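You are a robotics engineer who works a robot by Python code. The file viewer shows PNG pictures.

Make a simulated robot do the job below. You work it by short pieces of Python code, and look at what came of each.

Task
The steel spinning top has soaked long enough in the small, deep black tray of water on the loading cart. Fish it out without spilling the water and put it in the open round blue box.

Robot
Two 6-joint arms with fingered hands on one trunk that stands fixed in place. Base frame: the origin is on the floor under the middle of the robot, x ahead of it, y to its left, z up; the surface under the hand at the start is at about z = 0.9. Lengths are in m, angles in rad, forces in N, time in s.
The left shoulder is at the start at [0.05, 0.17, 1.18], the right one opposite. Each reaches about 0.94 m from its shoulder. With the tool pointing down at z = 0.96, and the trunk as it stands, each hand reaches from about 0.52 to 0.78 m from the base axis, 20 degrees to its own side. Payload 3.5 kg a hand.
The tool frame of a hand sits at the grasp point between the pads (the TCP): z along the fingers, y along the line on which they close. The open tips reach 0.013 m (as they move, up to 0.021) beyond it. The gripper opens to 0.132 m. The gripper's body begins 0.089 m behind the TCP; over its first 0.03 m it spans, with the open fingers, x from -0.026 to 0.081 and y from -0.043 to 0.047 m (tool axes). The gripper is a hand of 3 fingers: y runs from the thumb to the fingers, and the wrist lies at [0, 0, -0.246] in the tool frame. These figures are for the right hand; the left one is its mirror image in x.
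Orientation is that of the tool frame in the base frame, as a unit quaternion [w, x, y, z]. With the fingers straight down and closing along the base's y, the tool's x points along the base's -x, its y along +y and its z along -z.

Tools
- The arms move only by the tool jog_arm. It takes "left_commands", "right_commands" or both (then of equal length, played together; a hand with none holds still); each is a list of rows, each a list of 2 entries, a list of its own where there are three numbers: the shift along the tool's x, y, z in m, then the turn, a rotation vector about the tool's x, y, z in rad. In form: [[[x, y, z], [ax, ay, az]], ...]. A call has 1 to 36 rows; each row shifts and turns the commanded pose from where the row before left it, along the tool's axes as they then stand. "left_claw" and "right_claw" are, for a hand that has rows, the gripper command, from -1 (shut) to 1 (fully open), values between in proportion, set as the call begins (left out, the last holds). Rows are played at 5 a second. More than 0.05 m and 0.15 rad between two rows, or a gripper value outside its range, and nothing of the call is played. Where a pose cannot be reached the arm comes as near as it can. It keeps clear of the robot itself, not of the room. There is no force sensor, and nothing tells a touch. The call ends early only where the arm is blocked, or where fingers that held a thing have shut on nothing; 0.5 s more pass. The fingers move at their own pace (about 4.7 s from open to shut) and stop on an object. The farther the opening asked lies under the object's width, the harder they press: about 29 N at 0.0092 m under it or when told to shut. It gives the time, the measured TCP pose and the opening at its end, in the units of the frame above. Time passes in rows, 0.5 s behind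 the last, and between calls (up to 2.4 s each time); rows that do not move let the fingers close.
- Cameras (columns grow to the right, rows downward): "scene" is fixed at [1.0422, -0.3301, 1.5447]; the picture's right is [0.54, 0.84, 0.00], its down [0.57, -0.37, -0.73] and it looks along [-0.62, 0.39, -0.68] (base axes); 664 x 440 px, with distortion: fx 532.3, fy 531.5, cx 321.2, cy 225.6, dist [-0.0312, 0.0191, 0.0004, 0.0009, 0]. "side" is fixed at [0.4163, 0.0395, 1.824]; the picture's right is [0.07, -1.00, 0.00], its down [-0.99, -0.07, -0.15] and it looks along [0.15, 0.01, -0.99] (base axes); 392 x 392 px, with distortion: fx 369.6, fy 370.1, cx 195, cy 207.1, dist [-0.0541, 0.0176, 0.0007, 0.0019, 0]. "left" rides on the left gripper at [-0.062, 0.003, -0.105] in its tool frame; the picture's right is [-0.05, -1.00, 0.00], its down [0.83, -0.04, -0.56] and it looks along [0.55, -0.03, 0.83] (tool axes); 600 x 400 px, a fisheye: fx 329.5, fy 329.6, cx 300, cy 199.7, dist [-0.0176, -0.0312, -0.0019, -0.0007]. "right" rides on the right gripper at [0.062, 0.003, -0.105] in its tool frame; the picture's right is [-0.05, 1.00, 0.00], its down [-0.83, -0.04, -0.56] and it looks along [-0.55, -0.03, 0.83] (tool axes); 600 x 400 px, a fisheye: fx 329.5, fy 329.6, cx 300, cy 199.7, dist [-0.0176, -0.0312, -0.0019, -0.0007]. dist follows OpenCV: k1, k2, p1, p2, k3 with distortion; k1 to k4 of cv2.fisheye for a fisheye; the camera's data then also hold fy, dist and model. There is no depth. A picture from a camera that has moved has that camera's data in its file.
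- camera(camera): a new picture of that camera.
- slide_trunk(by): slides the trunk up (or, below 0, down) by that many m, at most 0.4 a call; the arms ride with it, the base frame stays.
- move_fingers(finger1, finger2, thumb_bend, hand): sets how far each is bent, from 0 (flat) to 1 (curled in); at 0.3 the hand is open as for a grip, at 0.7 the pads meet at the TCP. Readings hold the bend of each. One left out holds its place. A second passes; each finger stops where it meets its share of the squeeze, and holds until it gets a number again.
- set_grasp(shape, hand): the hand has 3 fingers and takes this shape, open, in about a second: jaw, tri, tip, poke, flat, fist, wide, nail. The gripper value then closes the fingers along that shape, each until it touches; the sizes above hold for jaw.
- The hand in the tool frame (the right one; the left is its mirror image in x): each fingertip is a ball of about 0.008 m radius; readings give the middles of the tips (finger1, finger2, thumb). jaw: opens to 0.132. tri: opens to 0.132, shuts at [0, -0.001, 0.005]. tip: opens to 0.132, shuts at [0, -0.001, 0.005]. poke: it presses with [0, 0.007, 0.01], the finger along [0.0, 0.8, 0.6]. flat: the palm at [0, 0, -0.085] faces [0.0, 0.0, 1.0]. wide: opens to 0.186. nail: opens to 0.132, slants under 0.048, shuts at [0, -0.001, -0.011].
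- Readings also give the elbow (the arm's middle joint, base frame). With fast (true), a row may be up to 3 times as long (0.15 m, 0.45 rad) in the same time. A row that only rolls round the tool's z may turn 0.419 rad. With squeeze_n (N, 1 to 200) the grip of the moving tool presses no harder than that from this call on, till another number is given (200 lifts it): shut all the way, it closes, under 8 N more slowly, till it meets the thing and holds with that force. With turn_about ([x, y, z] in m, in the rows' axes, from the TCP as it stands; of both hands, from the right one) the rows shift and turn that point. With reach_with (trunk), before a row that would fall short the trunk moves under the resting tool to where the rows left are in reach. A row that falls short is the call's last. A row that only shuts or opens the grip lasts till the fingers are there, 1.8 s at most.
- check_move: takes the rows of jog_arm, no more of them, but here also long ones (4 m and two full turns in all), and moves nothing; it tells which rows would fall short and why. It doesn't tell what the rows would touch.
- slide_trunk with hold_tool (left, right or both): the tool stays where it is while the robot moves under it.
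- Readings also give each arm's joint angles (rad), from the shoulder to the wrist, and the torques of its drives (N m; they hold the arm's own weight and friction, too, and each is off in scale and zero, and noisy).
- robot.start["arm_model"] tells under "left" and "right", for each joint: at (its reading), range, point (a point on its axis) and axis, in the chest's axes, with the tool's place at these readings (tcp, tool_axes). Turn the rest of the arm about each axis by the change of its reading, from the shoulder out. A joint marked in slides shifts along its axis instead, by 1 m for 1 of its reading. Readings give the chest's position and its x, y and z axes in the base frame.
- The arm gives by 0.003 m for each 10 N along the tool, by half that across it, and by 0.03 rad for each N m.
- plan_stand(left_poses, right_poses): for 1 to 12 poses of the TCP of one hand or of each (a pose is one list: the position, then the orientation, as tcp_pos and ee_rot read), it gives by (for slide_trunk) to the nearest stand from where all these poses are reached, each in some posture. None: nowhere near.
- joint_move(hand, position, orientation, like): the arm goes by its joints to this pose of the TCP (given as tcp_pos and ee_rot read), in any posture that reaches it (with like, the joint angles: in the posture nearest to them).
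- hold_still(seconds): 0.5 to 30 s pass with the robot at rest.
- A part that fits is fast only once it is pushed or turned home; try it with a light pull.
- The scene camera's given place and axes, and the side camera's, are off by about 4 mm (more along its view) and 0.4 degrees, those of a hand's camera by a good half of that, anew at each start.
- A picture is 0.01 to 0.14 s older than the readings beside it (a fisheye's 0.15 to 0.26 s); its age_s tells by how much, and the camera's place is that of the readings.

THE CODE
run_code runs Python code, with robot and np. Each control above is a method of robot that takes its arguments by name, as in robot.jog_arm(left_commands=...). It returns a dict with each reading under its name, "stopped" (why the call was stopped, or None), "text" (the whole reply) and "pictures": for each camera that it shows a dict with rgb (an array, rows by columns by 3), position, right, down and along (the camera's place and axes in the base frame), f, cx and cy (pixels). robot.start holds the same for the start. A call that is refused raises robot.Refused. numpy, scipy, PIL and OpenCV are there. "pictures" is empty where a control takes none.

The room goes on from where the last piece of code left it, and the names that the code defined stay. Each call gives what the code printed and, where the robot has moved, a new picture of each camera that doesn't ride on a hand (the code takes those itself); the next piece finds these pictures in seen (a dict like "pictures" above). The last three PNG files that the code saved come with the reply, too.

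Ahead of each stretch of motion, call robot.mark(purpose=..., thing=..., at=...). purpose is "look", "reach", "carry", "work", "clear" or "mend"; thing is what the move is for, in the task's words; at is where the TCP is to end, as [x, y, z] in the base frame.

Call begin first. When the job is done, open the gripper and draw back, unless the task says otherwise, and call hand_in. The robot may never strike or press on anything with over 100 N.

Request:
begin()

```text
The code runs in /workdir/runs/start0.
time: 0.0
left_tcp_pos: [0.5877, 0.2911, 1.1944]
left_ee_rot: [0.003, 0.0, 1.0, 0.002]
left_finger_gap: 0.1319
left_shape: jaw
left_bend: [0.3, 0.3, 0.3]
left_fingertips: [[-0.0117, 0.0737, 0.0055], [0.0125, 0.0735, 0.0047], [-0.0005, -0.0747, 0.0043]]
left_joint angles: [0.22, 2.016, 0.0, 0.188, -0.002, -2.011, 1.349]
left_joint torques: [0.02, 11.85, -1.1, 10.47, -0.2, -0.11, 0.14]
left_elbow: [0.4971, 0.2689, 1.3976]
right_tcp_pos: [0.6016, -0.2948, 1.129]
right_ee_rot: [0.0, 0.0, 1.0, 0.0]
right_finger_gap: 0.1317
right_shape: jaw
right_bend: [0.3, 0.3, 0.3]
right_fingertips: [[0.0121, 0.0744, 0.0055], [-0.0116, 0.0734, 0.0042], [0.0001, -0.075, 0.0038]]
right_joint angles: [0.223, 1.904, 0.0, 0.178, 0.0, -1.904, -1.794]
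right_joint torques: [-0.34, 11.65, -0.34, 6.95, 0.06, -0.09, -0.06]
right_elbow: [0.5087, -0.2734, 1.3444]
trunk travel left (down, up): [-0.665, 0.045]
chest position: [-0.0009, -0.0003, 1.1792]
chest axes: [[1.0, 0.0, -0.0002], [0.0, 1.0, 0.0], [0.0002, 0.0, 1.0]]
at 0 s; pictures: scene, side
```

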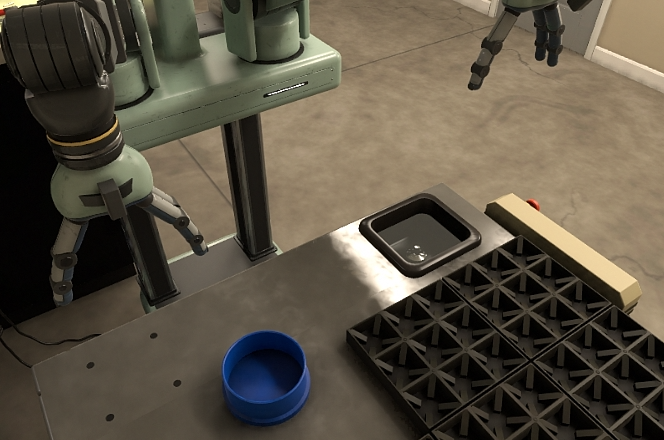

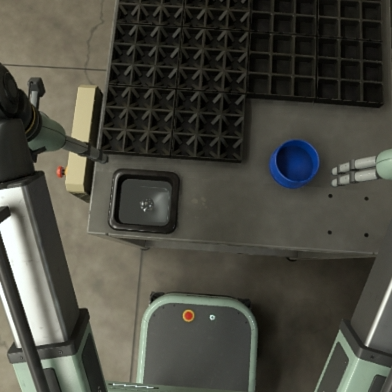

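```python
from PIL import Image
import cv2
print(robot.start.keys())
P=robot.start['pictures']
for k,v in P.items(): print(k,{a:b for a,b in v.items() if a!='rgb'})
def crop(p,box,s,name):
    im=Image.fromarray(np.asarray(p['rgb']).astype(np.uint8)).crop(box)
    im=im.resize((im.width*s,im.height*s),Image.BICUBIC); im.save(name)
crop(P['scene'],(345,175,495,295),7,'a.png')
crop(P['side'],(95,155,195,250),9,'b.png')
r=robot.camera(camera='left')
pl=r['pictures']['left']
print({a:b for a,b in pl.items() if a!='rgb'})
crop(pl,(0,0,600,400),2,'c.png')
print(robot.start['arm_model'])
```

```text
dict_keys(['stopped', 'text', 'time', 'left_tcp_pos', 'left_ee_rot', 'left_finger_gap', 'left_shape', 'left_bend', 'left_fingertips', 'left_joint angles', 'left_joint torques', 'left_elbow', 'right_tcp_pos', 'right_ee_rot', 'right_finger_gap', 'right_shape', 'right_bend', 'right_fingertips', 'right_joint angles', 'right_joint torques', 'right_elbow', 'trunk travel left (down, up)', 'chest position', 'chest axes', 'pictures', 'arm_model'])
scene {'position': array([ 1.0422, -0.3301,  1.5447]), 'right': array([0.537 , 0.8436, 0.    ]), 'down': array([ 0.5745, -0.3657, -0.7323]), 'along': array([-0.6177,  0.3932, -0.681 ]), 'f': 532.3, 'cx': 321.2, 'cy': 225.6, 'fy': 531.5, 'dist': array([-0.0312,  0.0191,  0.0004,  0.0009,  0.    ]), 'model': 'radial', 'age_s': 0.027}
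right {'position': array([ 0.539 , -0.2909,  1.2341]), 'right': array([ 5.390e-02,  9.985e-01, -3.000e-04]), 'down': array([ 0.8306, -0.0447,  0.5551]), 'along': array([ 0.5542, -0.0302, -0.8318]), 'f': 329.5, 'cx': 300.0, 'cy': 199.7, 'fy': 329.6, 'dist': array([-0.0176, -0.0312, -0.0019, -0.0007]), 'model': 'fisheye', 'age_s': 0.22}
left {'position': array([0.6492, 0.2942, 1.3006]), 'right': array([ 0.0514, -0.9986, -0.0033]), 'down': array([-0.8319, -0.0446,  0.5531]), 'along': array([-0.5525, -0.0256, -0.8331]), 'f': 329.5, 'cx': 300.0, 'cy': 199.7, 'fy': 329.6, 'dist': array([-0.0176, -0.0312, -0.0019, -0.0007]), 'model': 'fisheye', 'age_s': 0.198}
side {'position': array([0.4163, 0.0395, 1.824 ]), 'right': array([ 0.0725, -0.9974,  0.    ]), 'down': array([-0.9856, -0.0716, -0.1532]), 'along': array([ 0.1528,  0.0111, -0.9882]), 'f': 369.6, 'cx': 195.0, 'cy': 207.1, 'fy': 370.1, 'dist': array([-0.0541,  0.0176,  0.0007,  0.0019,  0.    ]), 'model': 'radial', 'age_s': 0.05}
{'position': array([0.6492, 0.2942, 1.3006]), 'right': array([ 0.0514, -0.9986, -0.0033]), 'down': array([-0.8319, -0.0446,  0.5531]), 'along': array([-0.5525, -0.0256, -0.8331]), 'f': 329.5, 'cx': 300.0, 'cy': 199.7, 'fy': 329.6, 'dist': array([-0.0176, -0.0312, -0.0019, -0.0007]), 'model': 'fisheye', 'age_s': 0.198}
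{'left': {'at': [0.22026, 2.01533, 0.00017, 0.18815, -0.00209, -2.0101, 1.34966], 'range': [[-1.8675, 1.8675], [0.66323, 2.40855], [0.0, 0.0], [0.0, 0.27925], [-2.86234, 2.86234], [-2.00713, 2.00713], [-3.00197, 3.00197]], 'point': [[0.0498, 0.17, -0.1293], [0.0497, 0.17, 0.0007], [0.314, 0.2292, 0.1298], [0.4974, 0.2703, 0.2194], [0.4974, 0.2703, 0.2194], [0.5855, 0.29, 0.2624], [0.5858, 0.2902, 0.1974]], 'axis': [[-0.0002, 0.0, 1.0], [0.2185, -0.9758, 0.0001], [0.0, 0.0, 0.0], [0.8809, 0.1973, 0.4303], [-0.8809, -0.1973, -0.4303], [0.2194, -0.9756, -0.0018], [-0.005, -0.003, 1.0]], 'slides': [False, False, False, True, False, False, False], 'tcp': [0.5867, 0.2907, 0.0161], 'tool_axes': [[-1.0, 0.0, -0.005], [0.0, 1.0, 0.003], [0.005, 0.003, -1.0]]}, 'right': {'at': [0.22305, 1.90363, 0.0, 0.17785, 0.0, -1.90346, -1.79367], 'range': [[-1.8675, 1.8675], [0.66323, 2.40855], [0.0, 0.0], [0.0, 0.27925], [-2.86234, 2.86234], [-2.00713, 2.00713], [-3.00197, 3.00197]], 'point': [[0.0498, -0.17, -0.1293], [0.0497, -0.17, 0.0007], [0.3262, -0.2327, 0.0988], [0.5086, -0.2741, 0.1635], [0.5086, -0.2741, 0.1635], [0.6007, -0.295, 0.1961], [0.6008, -0.295, 0.1311]], 'axis': [[0.0002, 0.0, -1.0], [-0.2213, -0.9752, 0.0], [0.0, 0.0, 0.0], [0.9216, -0.2091, 0.3269], [0.9216, -0.2091, 0.3269], [-0.2213, -0.9752, 0.0], [0.0004, 0.0, -1.0]], 'slides': [False, False, False, True, False, False, False], 'tcp': [0.6008, -0.295, -0.0502], 'tool_axes': [[-1.0, 0.0002, -0.0004], [0.0002, 1.0, 0.0], [0.0004, 0.0, -1.0]]}}
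at 0 s; pictures: a.png, b.png, c.png
```

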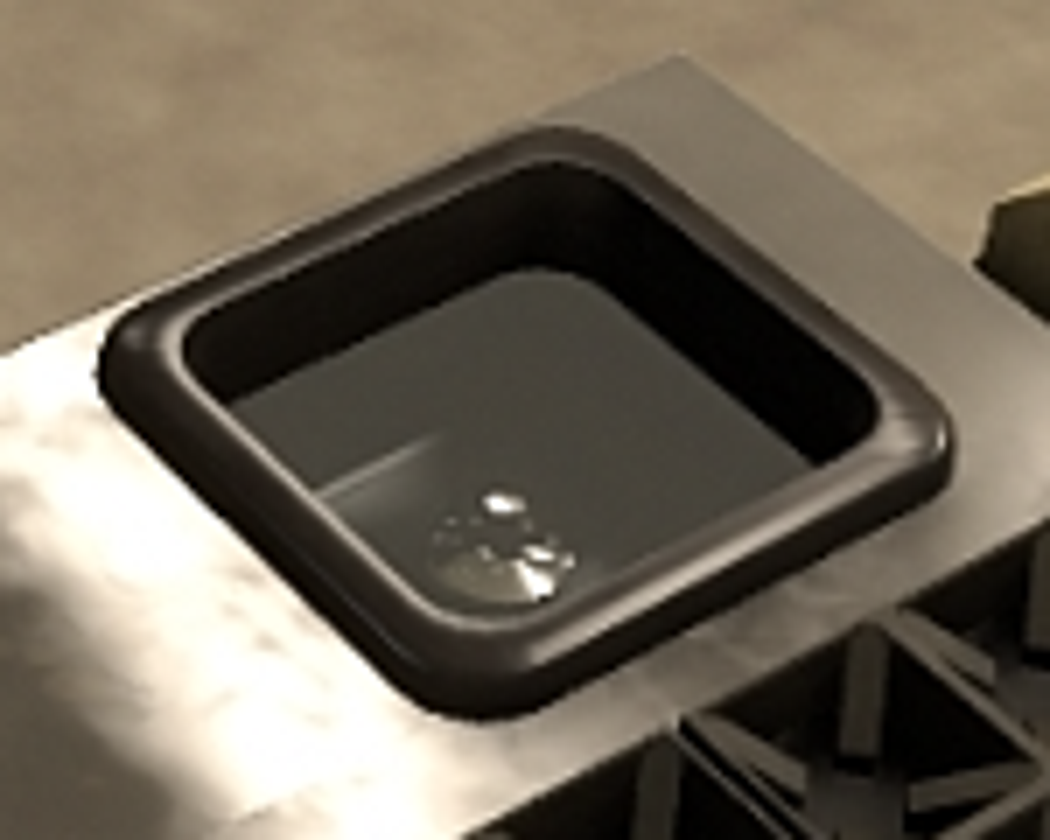

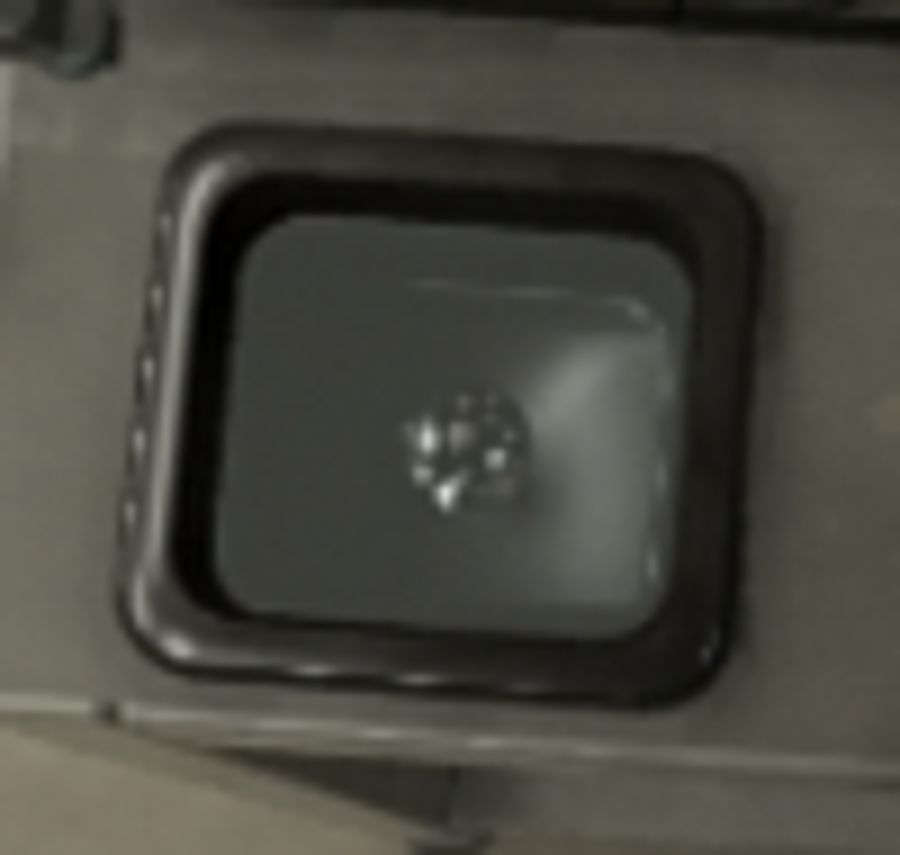

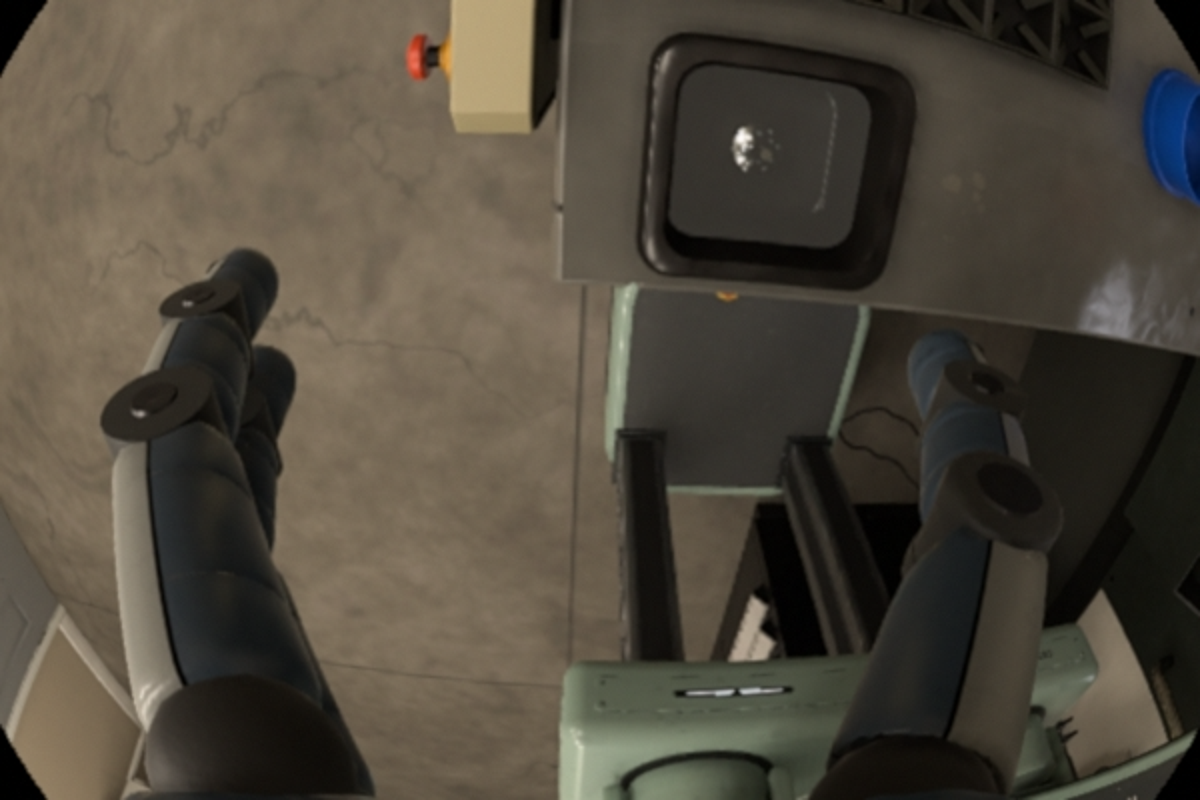

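```python
def ray(p,u,v):
    K=np.array([[p['f'],0,p['cx']],[0,p['fy'],p['cy']],[0,0,1.]])
    pt=np.array([[[u,v]]],float)
    if p['model']=='fisheye': n=cv2.fisheye.undistortPoints(pt,K,np.array(p['dist'],float))[0,0]
    else: n=cv2.undistortPoints(pt,K,np.array(p['dist'],float))[0,0]
    d=p['along']+n[0]*p['right']+n[1]*p['down']; return np.array(p['position']),d/np.linalg.norm(d)
def proj(p,X):
    X=np.atleast_2d(np.array(X,float))-p['position']
    c=np.stack([X@p['right'],X@p['down'],X@p['along']],1)
    K=np.array([[p['f'],0,p['cx']],[0,p['fy'],p['cy']],[0,0,1.]])
    if p['model']=='fisheye': return cv2.fisheye.projectPoints(c[None],np.zeros(3),np.zeros(3),K,np.array(p['dist'],float))[0][0]
    return cv2.projectPoints(c,np.zeros(3),np.zeros(3),K,np.array(p['dist'],float))[0][:,0]
def onz(p,u,v,z):
    o,d=ray(p,u,v); return o+d*(z-o[2])/d[2]
def tri(obs):
    A=np.zeros((3,3));b=np.zeros(3);R=[]
    for p,u,v in obs:
        o,d=ray(p,u,v);M=np.eye(3)-np.outer(d,d);A+=M;b+=M@o;R.append((o,M))
    X=np.linalg.solve(A,b); return X,[round(float(np.linalg.norm(M@(X-o))),4) for o,M in R]
def uc(box,s,x,y): return box[0]+(x+.5)/s-.5, box[1]+(y+.5)/s-.5
sc,sd=P['scene'],P['side']
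print('cart corner',tri([(sc,*uc((345,175),7,680,53)),(sd,87.5,233),(pl,280,139)]))
print('top',tri([(sc,*uc((345,175),7,503,552)),(sd,*uc((95,155),9,468,452)),(pl,377,74)]))
def crop(p,box,s,name,gamma=1.0,pts=None):
    a=np.asarray(p['rgb']).astype(float)/255
    im=Image.fromarray((255*a**gamma).astype(np.uint8)).crop(box)
    im=im.resize((im.width*s,im.height*s),Image.BICUBIC)
    if pts is not None:
        from PIL import ImageDraw
        d=ImageDraw.Draw(im)
        for col,X in pts:
            for u,v in proj(p,X):
                x=(u+.5-box[0])*s-.5;y=(v+.5-box[1])*s-.5
                d.ellipse([x-1.3,y-1.3,x+1.3,y+1.3],fill=col)
    im.save(name)
crop(pl,(310,5,470,155),6,'a.png',0.7)
crop(sc,(205,315,325,435),7,'b.png',0.7)
crop(sd,(255,125,335,205),10,'c.png',0.7)
```

```text
cart corner (array([0.47424121, 0.31453044, 0.89426881]), [0.0014, 0.0022, 0.0016])
top (array([0.56411083, 0.18168607, 0.84366837]), [0.0008, 0.0009, 0.001])
at 0 s; pictures: a.png, b.png, c.png
```

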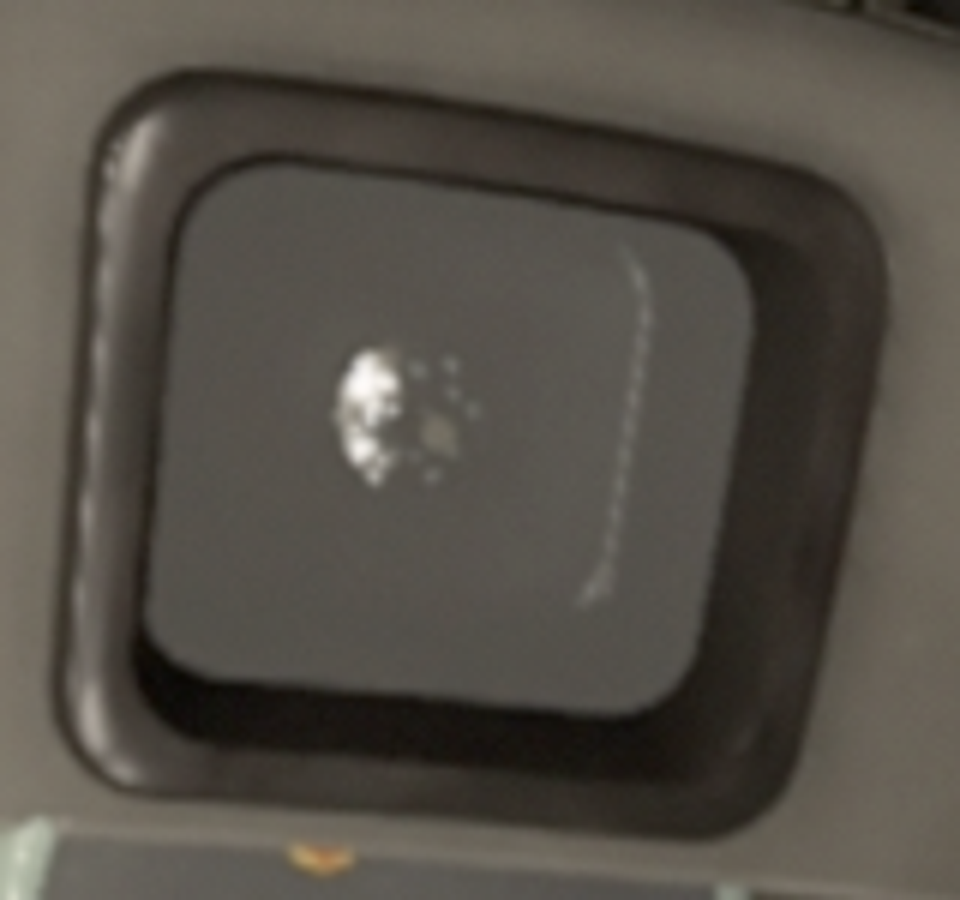

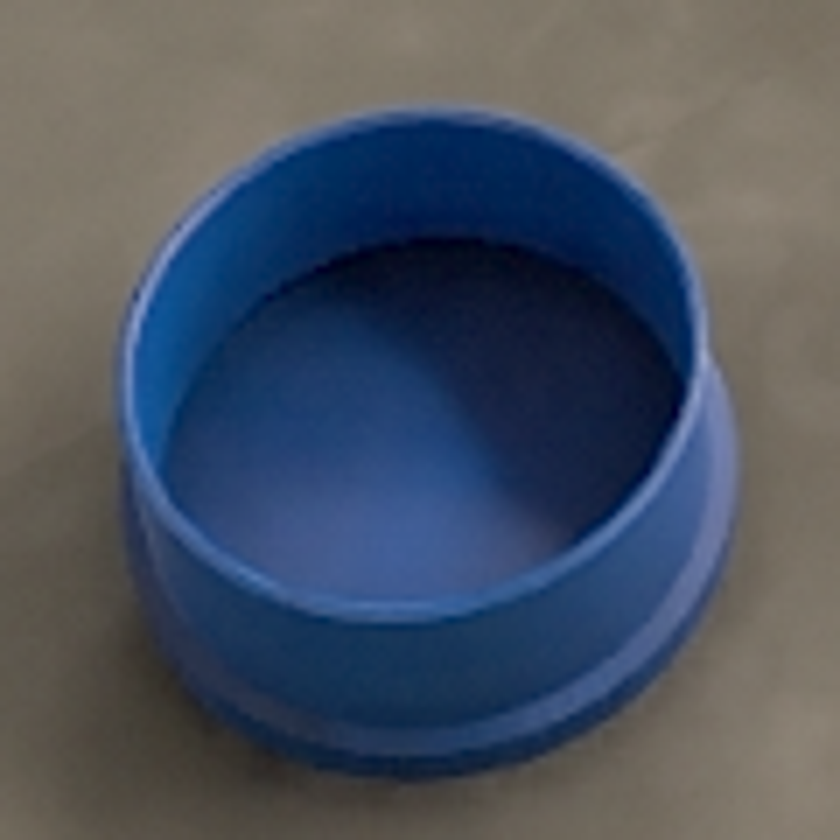

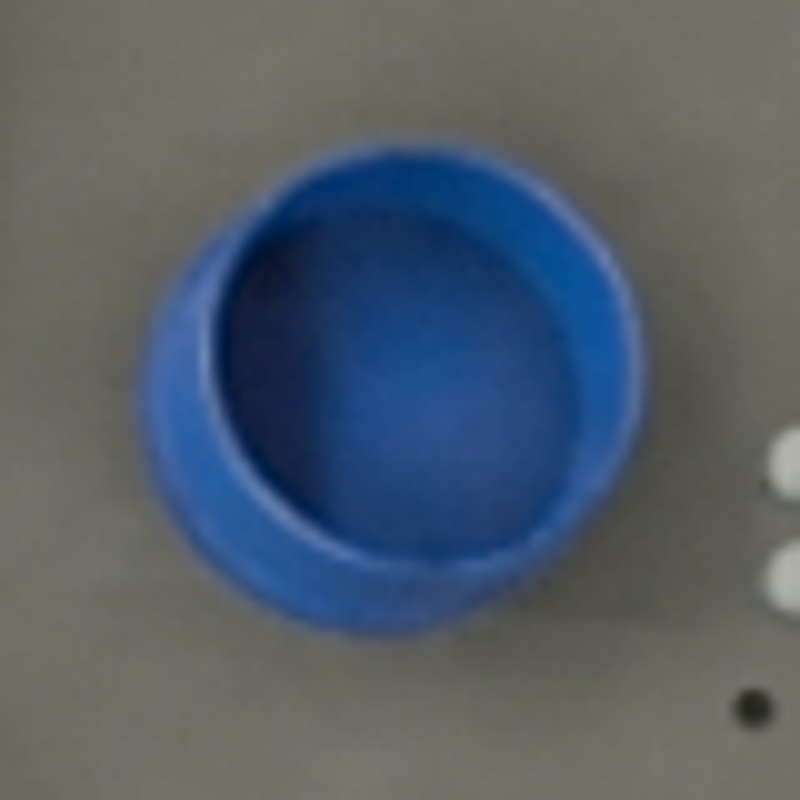

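```python
from scipy.optimize import least_squares
def sdrr(q,cx,cy,a,b,r,th):
    c,s=np.cos(th),np.sin(th);d=q[:2]-[cx,cy];x=abs(c*d[0]+s*d[1])-(a-r);y=abs(-s*d[0]+c*d[1])-(b-r)
    return np.hypot(max(x,0),max(y,0))+min(max(x,y),0)-r
def fitrr(obs,x0):
    f=lambda x:[sdrr(onz(p,u,v,x[6]),*x[:6]) for p,u,v in obs]
    s=least_squares(f,x0,x_scale=0.01);return s.x.round(4),np.abs(s.fun).max().round(4)
S=lambda L:[(sc,*uc((345,175),7,*q)) for q in L]
D=lambda L:[(sd,*uc((95,155),9,*q)) for q in L]
Lc=lambda L:[(pl,*uc((310,5),6,*q)) for q in L]
water=S([(240,400),(350,345),(480,280),(540,267),(590,288),(700,372),(810,460)])+D([(300,213),(450,220),(620,235),(675,255),(690,300),(680,450),(668,590),(640,628),(590,638),(420,625),(270,612),(222,585),(215,540),(228,400),(240,280),(260,233)])+Lc([(178,240),(160,440),(145,620),(165,662),(220,682),(420,700),(620,716),(680,692),(703,640),(730,470),(753,310),(740,255)])
print('water',fitrr(water,[.56,.18,.06,.06,.02,0,.87]))
outer=S([(130,305),(330,210),(500,130),(560,125),(620,150),(780,275),(930,395)])+D([(240,122),(450,135),(680,155),(745,180),(765,240),(750,450),(735,640),(705,690),(640,707),(420,690),(200,675),(135,640),(118,590),(140,400),(165,190),(190,143)])+Lc([(200,68),(500,112),(800,170),(870,215),(888,290),(850,520),(795,770),(760,820),(700,842),(400,820),(130,797),(70,760),(53,700),(68,430),(92,160),(125,95)])
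print('outer',fitrr(outer,[.56,.18,.08,.08,.02,0,.91]))
inner=S([(182,360),(210,318),(350,248),(510,170),(560,160),(615,180),(740,280),(865,380),(878,415),(850,450),(700,528),(540,610),(480,620),(430,600),(310,490),(200,390)])+D([(280,175),(450,185),(640,200),(205,230),(185,400),(168,560),(190,605)])+Lc([(270,152),(480,183),(720,222),(175,215),(152,430),(133,660),(160,720),(220,742),(420,762)])
print('inner',fitrr(inner,[.56,.18,.07,.07,.02,0,.91]))
def fitc(obs,x0):
    f=lambda x:[np.linalg.norm(onz(p,u,v,x[3])[:2]-x[:2])-x[2] for p,u,v in obs]
    s=least_squares(f,x0,x_scale=0.01);return s.x.round(4),np.abs(s.fun).max().round(4)
S2=lambda L:[(sc,*uc((205,315),7,*q)) for q in L]
D2=lambda L:[(sd,*uc((255,125),10,*q)) for q in L]
print('box rim',fitc(S2([(430,110),(600,165),(700,340),(620,525),(390,612),(200,545),(125,380),(200,215)])+D2([(410,145),(570,210),(637,360),(590,505),(440,565),(290,520),(208,360),(260,215)]),[.66,-.2,.05,.95]))
print('box floor',fitc(S2([(170,440),(250,315),(440,238),(600,285),(675,380)])+D2([(290,220),(380,207),(500,255),(570,360),(570,470)]),[.66,-.2,.05,.90]))
print('box base',fitc(S2([(140,600),(220,710),(400,780),(600,720),(720,570)])+D2([(142,400),(190,540),(380,637),(500,600),(180,280)]),[.66,-.2,.05,.90]))
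for a,b in [((153.5,336),(329.5,232)),((177,383),(330,195.5)),((90,365),(366,234.5)),((109.5,417),(366.5,198))]:
    print('hole',tri([(sc,*a),(sd,*b)]))
pr=P['right']; crop(pr,(0,0,600,400),2,'c.png',0.8)
crop(sc,(400,238,435,268),26,'a.png',0.8)
crop(sd,(132,190,162,220),26,'b.png',0.8)
```

```text
water (array([0.5667, 0.1793, 0.06  , 0.0652, 0.0176, 0.0135, 0.8785]), np.float64(0.0043))
outer (array([0.5652, 0.1791, 0.0793, 0.0854, 0.0224, 0.0034, 0.905 ]), np.float64(0.0036))
inner (array([0.5648, 0.179 , 0.0634, 0.0712, 0.0214, 0.0108, 0.9092]), np.float64(0.0028))
box rim (array([ 0.6853, -0.1904,  0.0528,  0.9519]), np.float64(0.0016))
box floor (array([ 0.6854, -0.1903,  0.0508,  0.9117]), np.float64(0.0009))
box base (array([ 0.6843, -0.1899,  0.0586,  0.9022]), np.float64(0.0006))
hole (array([ 0.52157412, -0.29245591,  0.89579203]), [0.0013, 0.0013])
hole (array([ 0.61497062, -0.29168569,  0.89803743]), [0.001, 0.001])
hole (array([ 0.52171167, -0.38533632,  0.89669679]), [0.0015, 0.0015])
hole (array([ 0.6153701 , -0.38486899,  0.89944379]), [0.0019, 0.0019])
at 0 s; pictures: c.png, a.png, b.png
```

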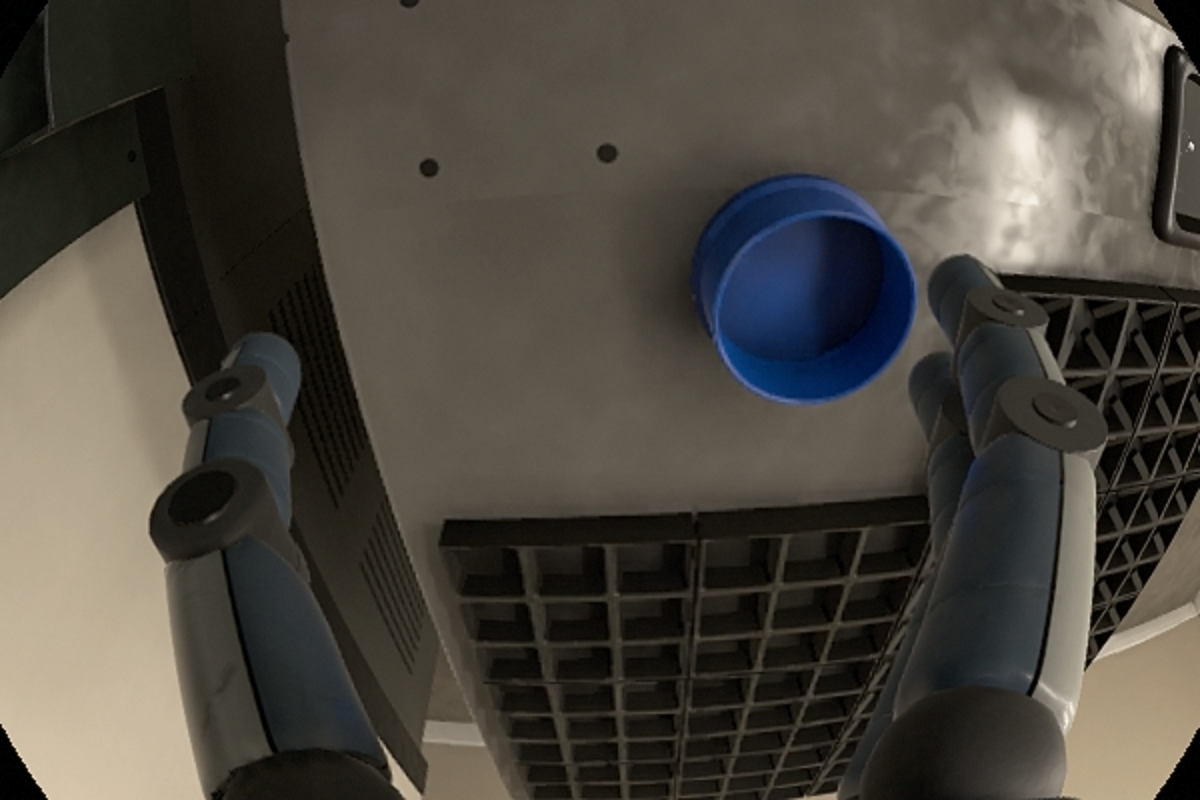

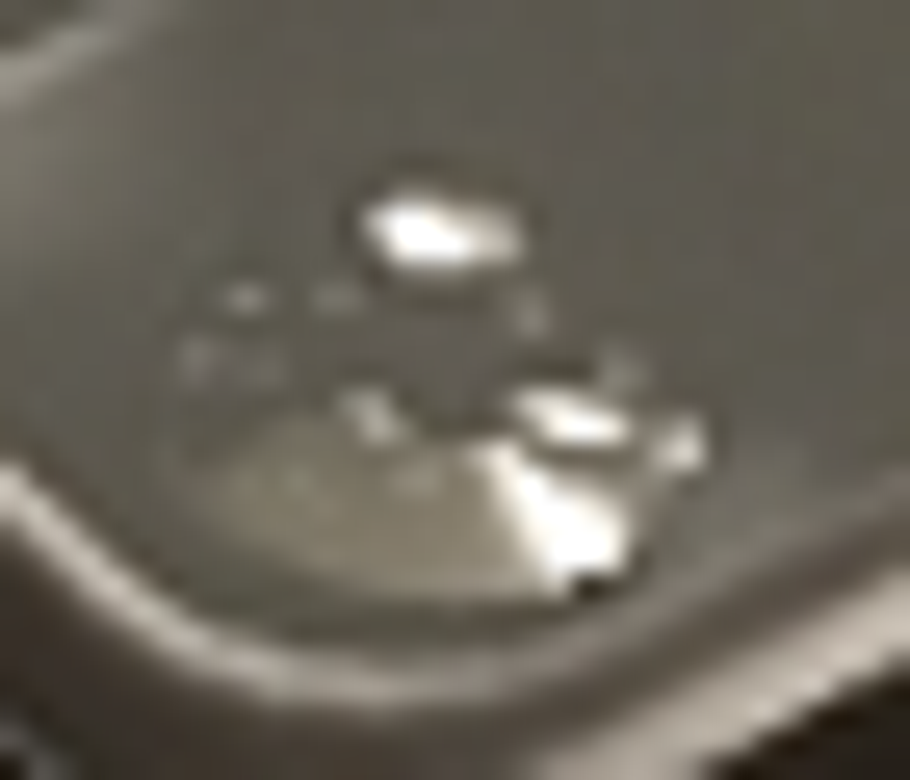

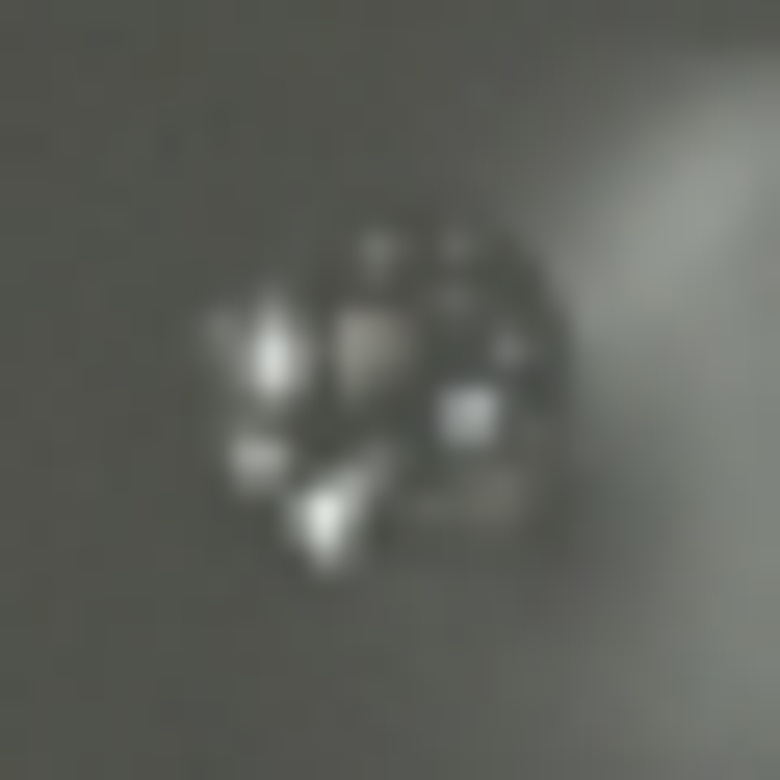

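```python
from scipy.spatial.transform import Rotation as Rot
def Rq(q): return Rot.from_quat([q[1],q[2],q[3],q[0]])
st=robot.start
Rr=Rq(st['right_ee_rot']);tr=np.array(st['right_tcp_pos'])
def tool_pt(p,u,v,x,R,t):
    o,d=ray(p,u,v);o=R.inv().apply(o-t);d=R.inv().apply(d);return (o+d*(x-o[0])/d[0]).round(4)
for n,(u,v),x in [('th tip',(268,365),0),('th dip',(222,390),.0095),('th pip',(205,498),.0115),('f tip',(962,288),.012),('f dip',(1010,308),.0225),('f pip',(1055,408),.025)]:
    print(n,tool_pt(pr,u/2,v/2,x,Rr,tr))
for n,a,b in [('th dip',(63,290),None),('th pip',(63,261),None)]:
    print(n,tool_pt(sc,*a,-0.005,Rr,tr))
crop(sc,(0,0,230,320),3,'a.png',0.7)
def tl(d): return [-d[0],d[1],-d[2]]
def chk(hand,pts):
    p=np.array(st[hand+'_tcp_pos']);rows=[]
    for q in pts: rows.append([tl(np.array(q)-p),[0,0,0]]);p=np.array(q)
    print(robot.check_move(**{hand+'_commands':rows})['text'])
chk('right',[[.565,.18,1.0],[.565,.18,.843],[.565,.18,.98],[.685,-.19,.99],[.685,-.19,.925]])
chk('left',[[.565,.18,1.0],[.565,.18,.843],[.565,.18,.98],[.685,-.19,.99],[.685,-.19,.925]])
for z in [.825,.83,.835,.84,.845]:
    print(z,onz(pl,*uc((310,5),6,627,440),z).round(4),onz(sd,*uc((95,155),9,660,480),z).round(4),'|',onz(sc,*uc((345,175),7,380,465),z).round(4),onz(sd,*uc((95,155),9,540,293),z).round(4))
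print('stem top',tri([(sc,*uc((400,238),26,440,235)),(sd,*uc((132,190),26,370,348))]))
```

```text
th tip [ 0.     -0.0727  0.0084]
th dip [ 0.0095 -0.0678 -0.0168]
th pip [ 0.0115 -0.053  -0.0484]
f tip [0.012  0.0753 0.0059]
f dip [ 0.0225  0.0662 -0.0242]
f pip [ 0.025   0.0538 -0.0546]
th dip [-0.005  -0.0696 -0.0015]
th pip [-0.005  -0.0579 -0.0379]
right hand would fall short: row 1, 2, 3 (row 1: the arm would meet the other arm; short by 0.005 m and 0.0 rad; another posture of the arm reaches the last pose; with reach_with the robot looks for a place from which the rows are in reach)
right fingertips at the last pose, as now bent (base frame): [[0.673, -0.116, 0.92], [0.697, -0.116, 0.92], [0.685, -0.265, 0.921]]
left hand would fall short: row 4, 5 (row 4: joint 3 at its end (1 is at the shoulder); short by 0.048 m and 0.0 rad; no clear posture reaches the last pose from here; it does with the tool turned by [-0.367, -0.367, 0.0] rad about the base axes; with reach_with the robot looks for a place from which the rows are in reach)
left fingertips at the last pose, as now bent (base frame): [[0.698, -0.116, 0.92], [0.674, -0.116, 0.92], [0.686, -0.265, 0.921]]
0.825 [0.5624 0.1196 0.825 ] [0.5632 0.1246 0.825 ] | [0.5065 0.1882 0.825 ] [0.6183 0.1662 0.825 ]
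0.83 [0.5633 0.1214 0.83  ] [0.5625 0.1241 0.83  ] | [0.5102 0.1846 0.83  ] [0.6173 0.1656 0.83  ]
0.835 [0.5642 0.1233 0.835 ] [0.5617 0.1237 0.835 ] | [0.5139 0.181  0.835 ] [0.6163 0.1649 0.835 ]
0.84 [0.5651 0.1251 0.84  ] [0.561  0.1233 0.84  ] | [0.5177 0.1774 0.84  ] [0.6153 0.1643 0.84  ]
0.845 [0.566  0.1269 0.845 ] [0.5603 0.1229 0.845 ] | [0.5214 0.1738 0.845 ] [0.6143 0.1637 0.845 ]
stem top (array([0.56524059, 0.17897726, 0.86494862]), [0.0019, 0.0019])
at 0 s; pictures: scene, side, a.png
```

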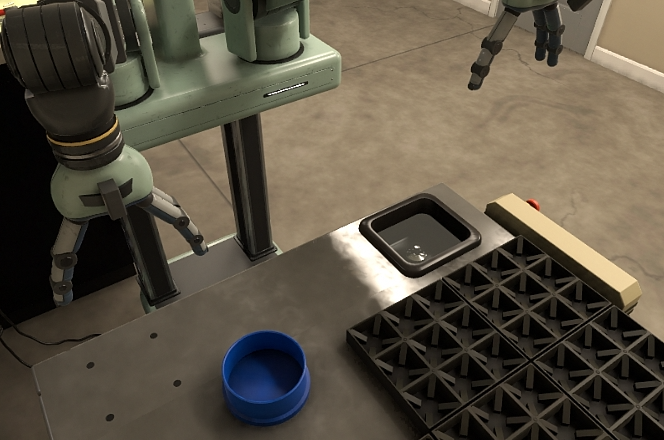

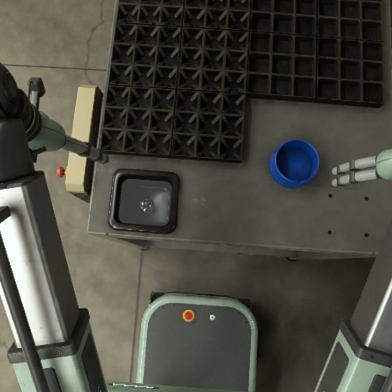

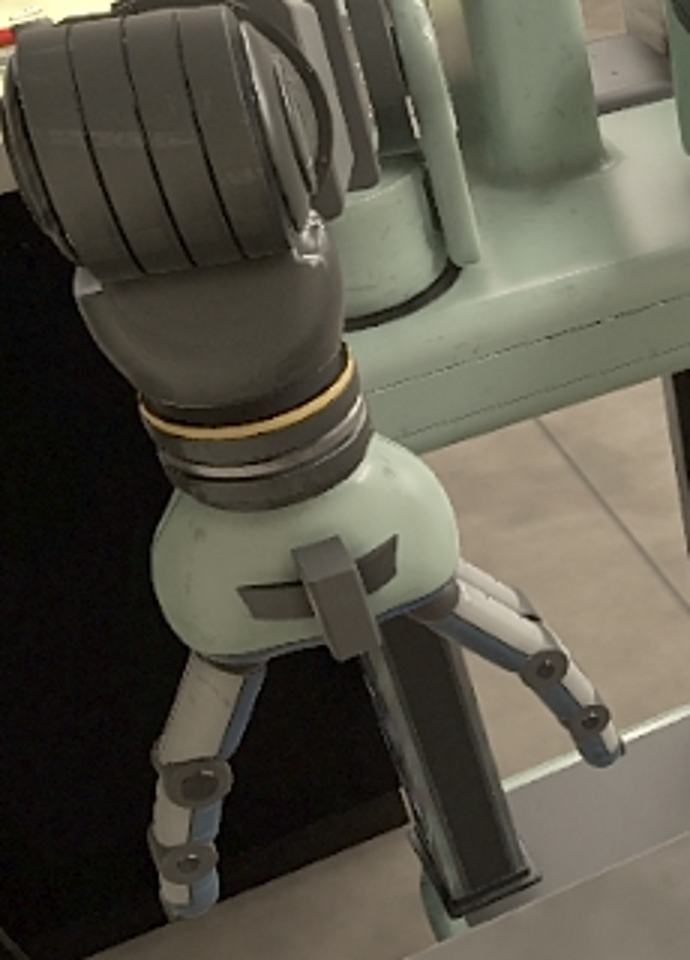

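```python
def path_pts(ctrl,n):
    ctrl=np.array(ctrl,float);t=np.linspace(0,1,400)
    from math import comb
    k=len(ctrl)-1
    C=sum(comb(k,i)*(t**i*(1-t)**(k-i))[:,None]*ctrl[i] for i in range(k+1))
    s=np.r_[0,np.cumsum(np.linalg.norm(np.diff(C,axis=0),axis=1))]
    w=np.sin(np.pi*(np.arange(n)+.5)/n)**0.7;u=np.r_[0,np.cumsum(w)]/w.sum()*s[-1]
    return np.stack([np.interp(u,s,C[:,j]) for j in range(3)],1),u/s[-1]
def mkrows(ctrl,n,R0,R1=None):
    pts,u=path_pts(ctrl,n);rv=np.zeros(3) if R1 is None else (R0.inv()*R1).as_rotvec()
    rows=[]
    for i in range(n):
        Ri=R0*Rot.from_rotvec(rv*u[i])
        rows.append([Ri.inv().apply(pts[i+1]-pts[i]).tolist(),(rv*(u[i+1]-u[i])).tolist()])
    return rows
tl0=np.array(st['left_tcp_pos']);Rl=Rq(st['left_ee_rot'])
goal=[.565,.18,.95]
rr=mkrows([tr,[.58,0,1.08],[.565,.18,1.04],goal],17,Rr)
lr=mkrows([tl0,tl0+[0,.11,0]],8,Rl)+[[[0,0,0],[0,0,0]]]*9
print(max(np.linalg.norm(x[0]) for x in rr))
Z=[[0,0,0],[0,0,0]]
print(robot.check_move(right_commands=rr+[[[0,0,.11],[0,0,0]],[[0,0,-.16],[0,0,0]]],left_commands=lr+[Z,Z])['text'])
```

```text
0.04434984003448829
every row is in reach
left fingertips at the last pose, as now bent (base frame): [[0.599, 0.475, 1.191], [0.575, 0.475, 1.19], [0.587, 0.326, 1.191]]
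right fingertips at the last pose, as now bent (base frame): [[0.553, 0.254, 0.995], [0.577, 0.254, 0.995], [0.565, 0.105, 0.996]]
at 0 s; pictures: scene, side
```

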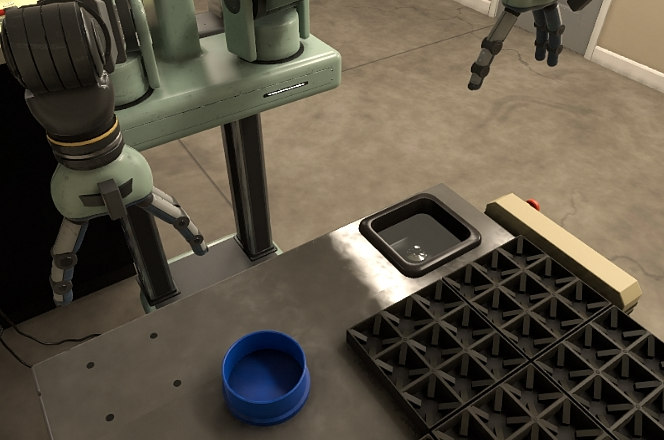

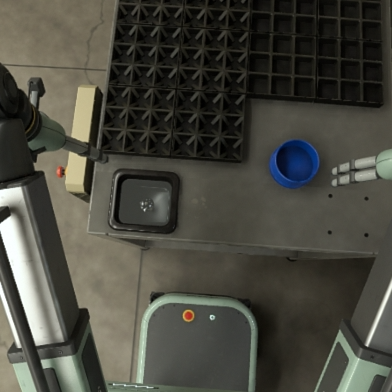

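```python
goal=[.565,.18,.94]
rr=mkrows([tr,[.58,0,1.08],[.565,.18,1.04],goal],17,Rr)
robot.mark(purpose="reach",thing="steel spinning top",at=goal)
r=robot.jog_arm(right_commands=rr,left_commands=lr,right_claw=-0.05)
print(r['text']);print(r['pictures'].keys())
p1=robot.camera(camera='right')['pictures']['right']
l1=robot.camera(camera='left')['pictures']['left']
crop(p1,(0,0,600,400),2,'a.png',0.8)
u,v=proj(p1,[.565,.181,.848])[0].astype(int);print(u,v)
b1=(u-50,v-50,u+50,v+50);crop(p1,b1,9,'b.png',0.8)
crop(l1,(300,0,600,200),4,'c.png',0.8)
```

```text
time: 4.8
left_tcp_pos: [0.5866, 0.4018, 1.1943]
left_ee_rot: [0.003, 0.0, 1.0, 0.002]
left_finger_gap: 0.1319
left_shape: jaw
left_bend: [0.3, 0.3, 0.3]
left_fingertips: [[-0.0117, 0.0737, 0.0055], [0.0125, 0.0735, 0.0047], [-0.0005, -0.0747, 0.0043]]
left_joint angles: [0.405, 1.993, 0.0, 0.22, -0.002, -1.988, 1.164]
left_joint torques: [0.05, 12.99, -0.7, 10.45, -0.18, -0.25, 0.07]
left_elbow: [0.4997, 0.3631, 1.4038]
right_tcp_pos: [0.563, 0.181, 0.9398]
right_ee_rot: [0.0, 0.0, 1.0, 0.0]
right_finger_gap: 0.0619
right_shape: jaw
right_bend: [0.51, 0.51, 0.51]
right_fingertips: [[0.0114, 0.039, 0.0047], [-0.0122, 0.0389, 0.0047], [0.0, -0.0392, 0.0041]]
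right_joint angles: [-0.599, 1.583, 0.0, 0.202, 0.0, -1.583, -0.972]
right_joint torques: [-0.18, 13.55, -0.11, -0.61, 0.09, -0.13, -0.08]
right_elbow: [0.4835, 0.1274, 1.1838]
left joints allow a turn about the tool's z of: [4.014, -1.745]
right joints allow a turn about the tool's z of: [3.84, -1.92]
trunk travel left (down, up): [-0.665, 0.045]
chest position: [-0.0002, 0.0014, 1.1799]
chest axes: [[1.0, 0.0, -0.0002], [0.0, 1.0, -0.0007], [0.0002, 0.0007, 1.0]]
dict_keys([])
300 108
at 5 s; pictures: scene, side, a.png, b.png, c.png
```

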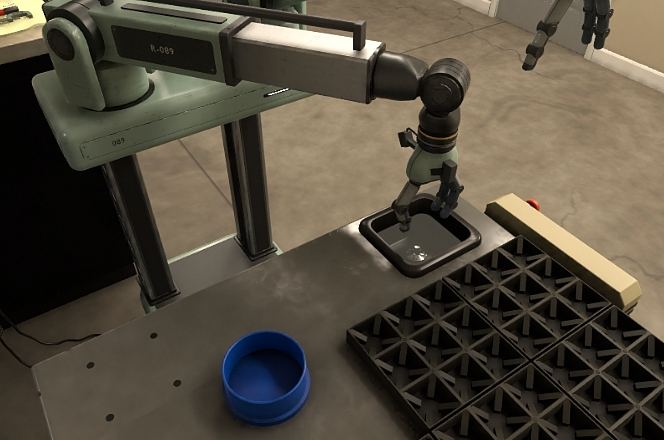

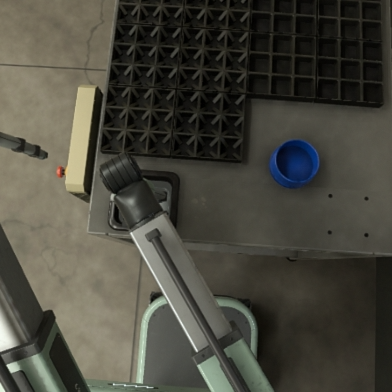

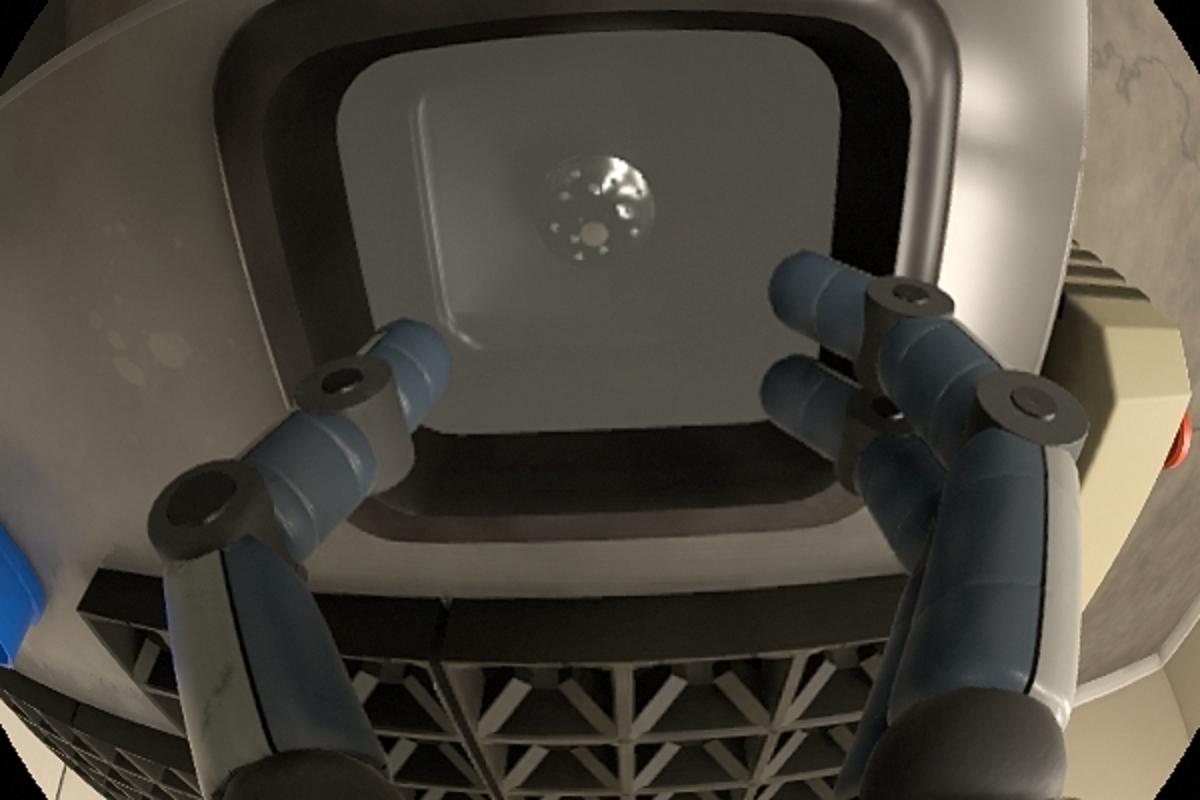

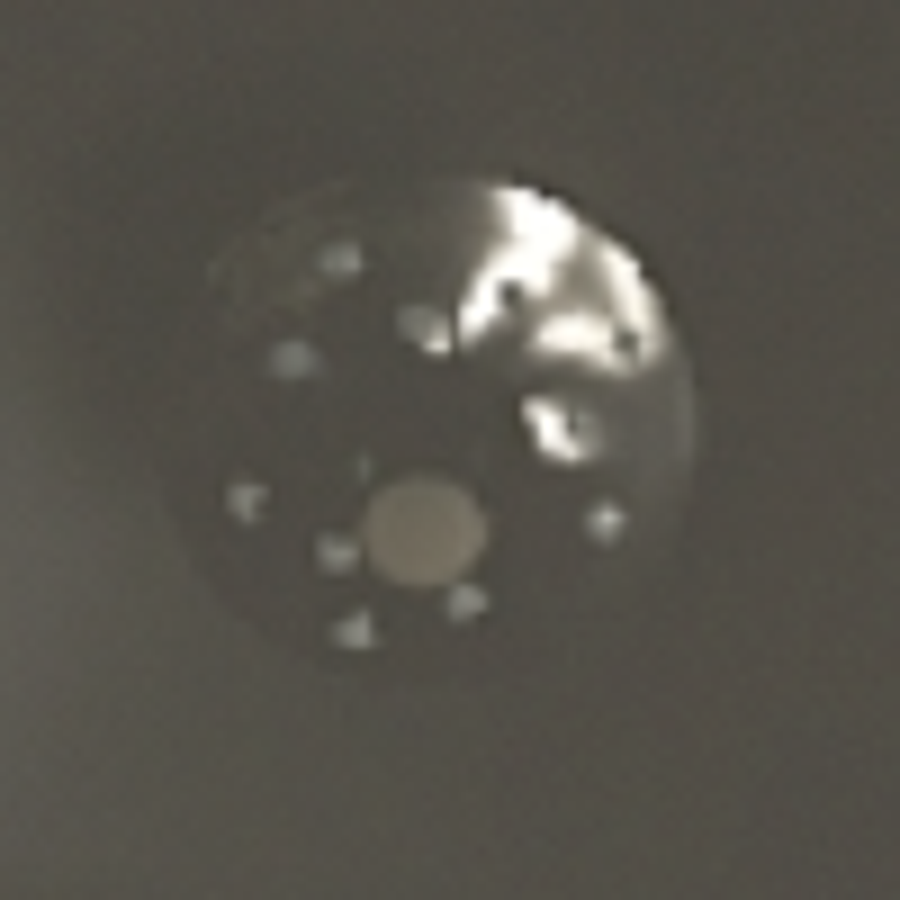

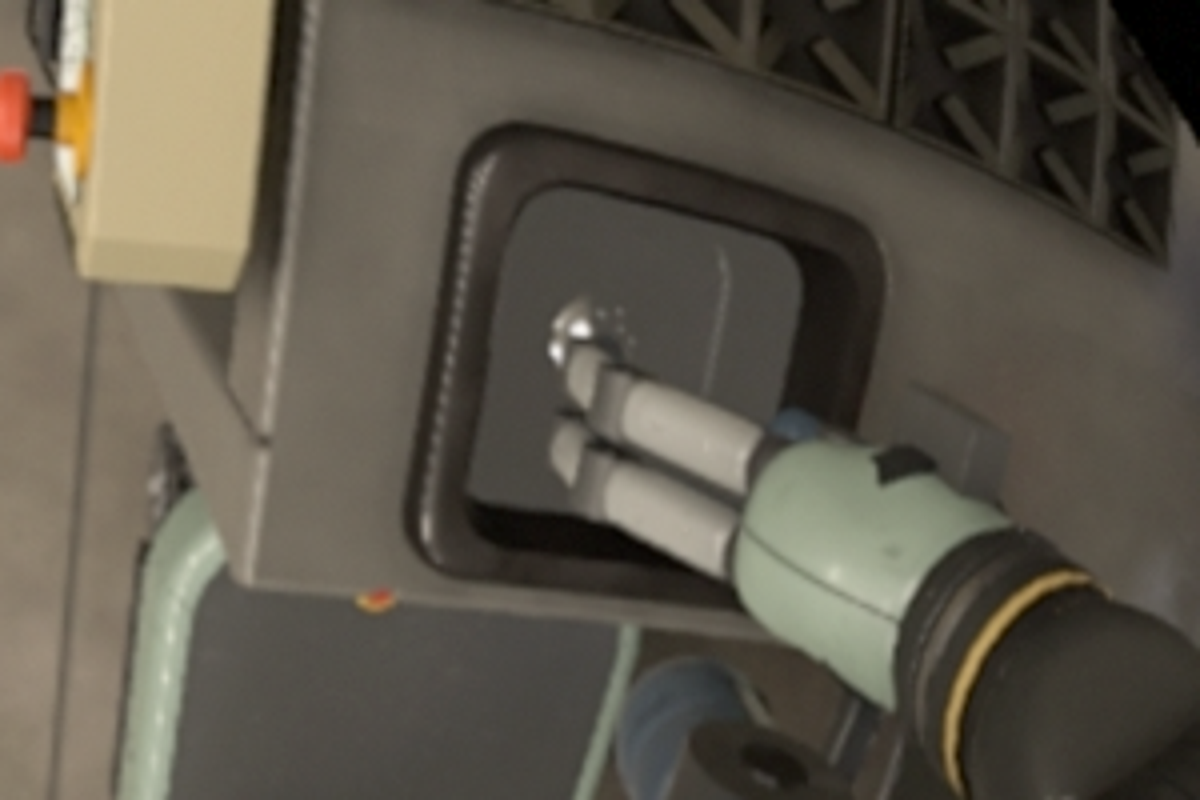

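```python
s1=seen['scene'];d1=seen['side'];r1=r
def stretch(p,box,s,name,lo,hi,blur=0):
    a=np.asarray(p['rgb']).astype(np.float32)
    if blur: a=cv2.GaussianBlur(a,(0,0),blur)
    a=np.clip((a-lo)/(hi-lo),0,1)*255
    im=Image.fromarray(a.astype(np.uint8)).crop(box);im.resize((im.width*s,im.height*s),Image.BICUBIC).save(name)
print(p1['rgb'][100:104,280:284].mean((0,1)),s1['rgb'][240:243,420:424].mean((0,1)))
stretch(p1,b1,9,'a.png',45,75,0.7)
crop(p1,(90,0,500,290),3,'b.png',0.55)
crop(s1,(370,130,490,280),7,'c.png',0.6)
```

```text
[59.375 57.125 50.   ] [71.5        67.66666667 58.41666667]
at 5 s; pictures: a.png, b.png, c.png
```

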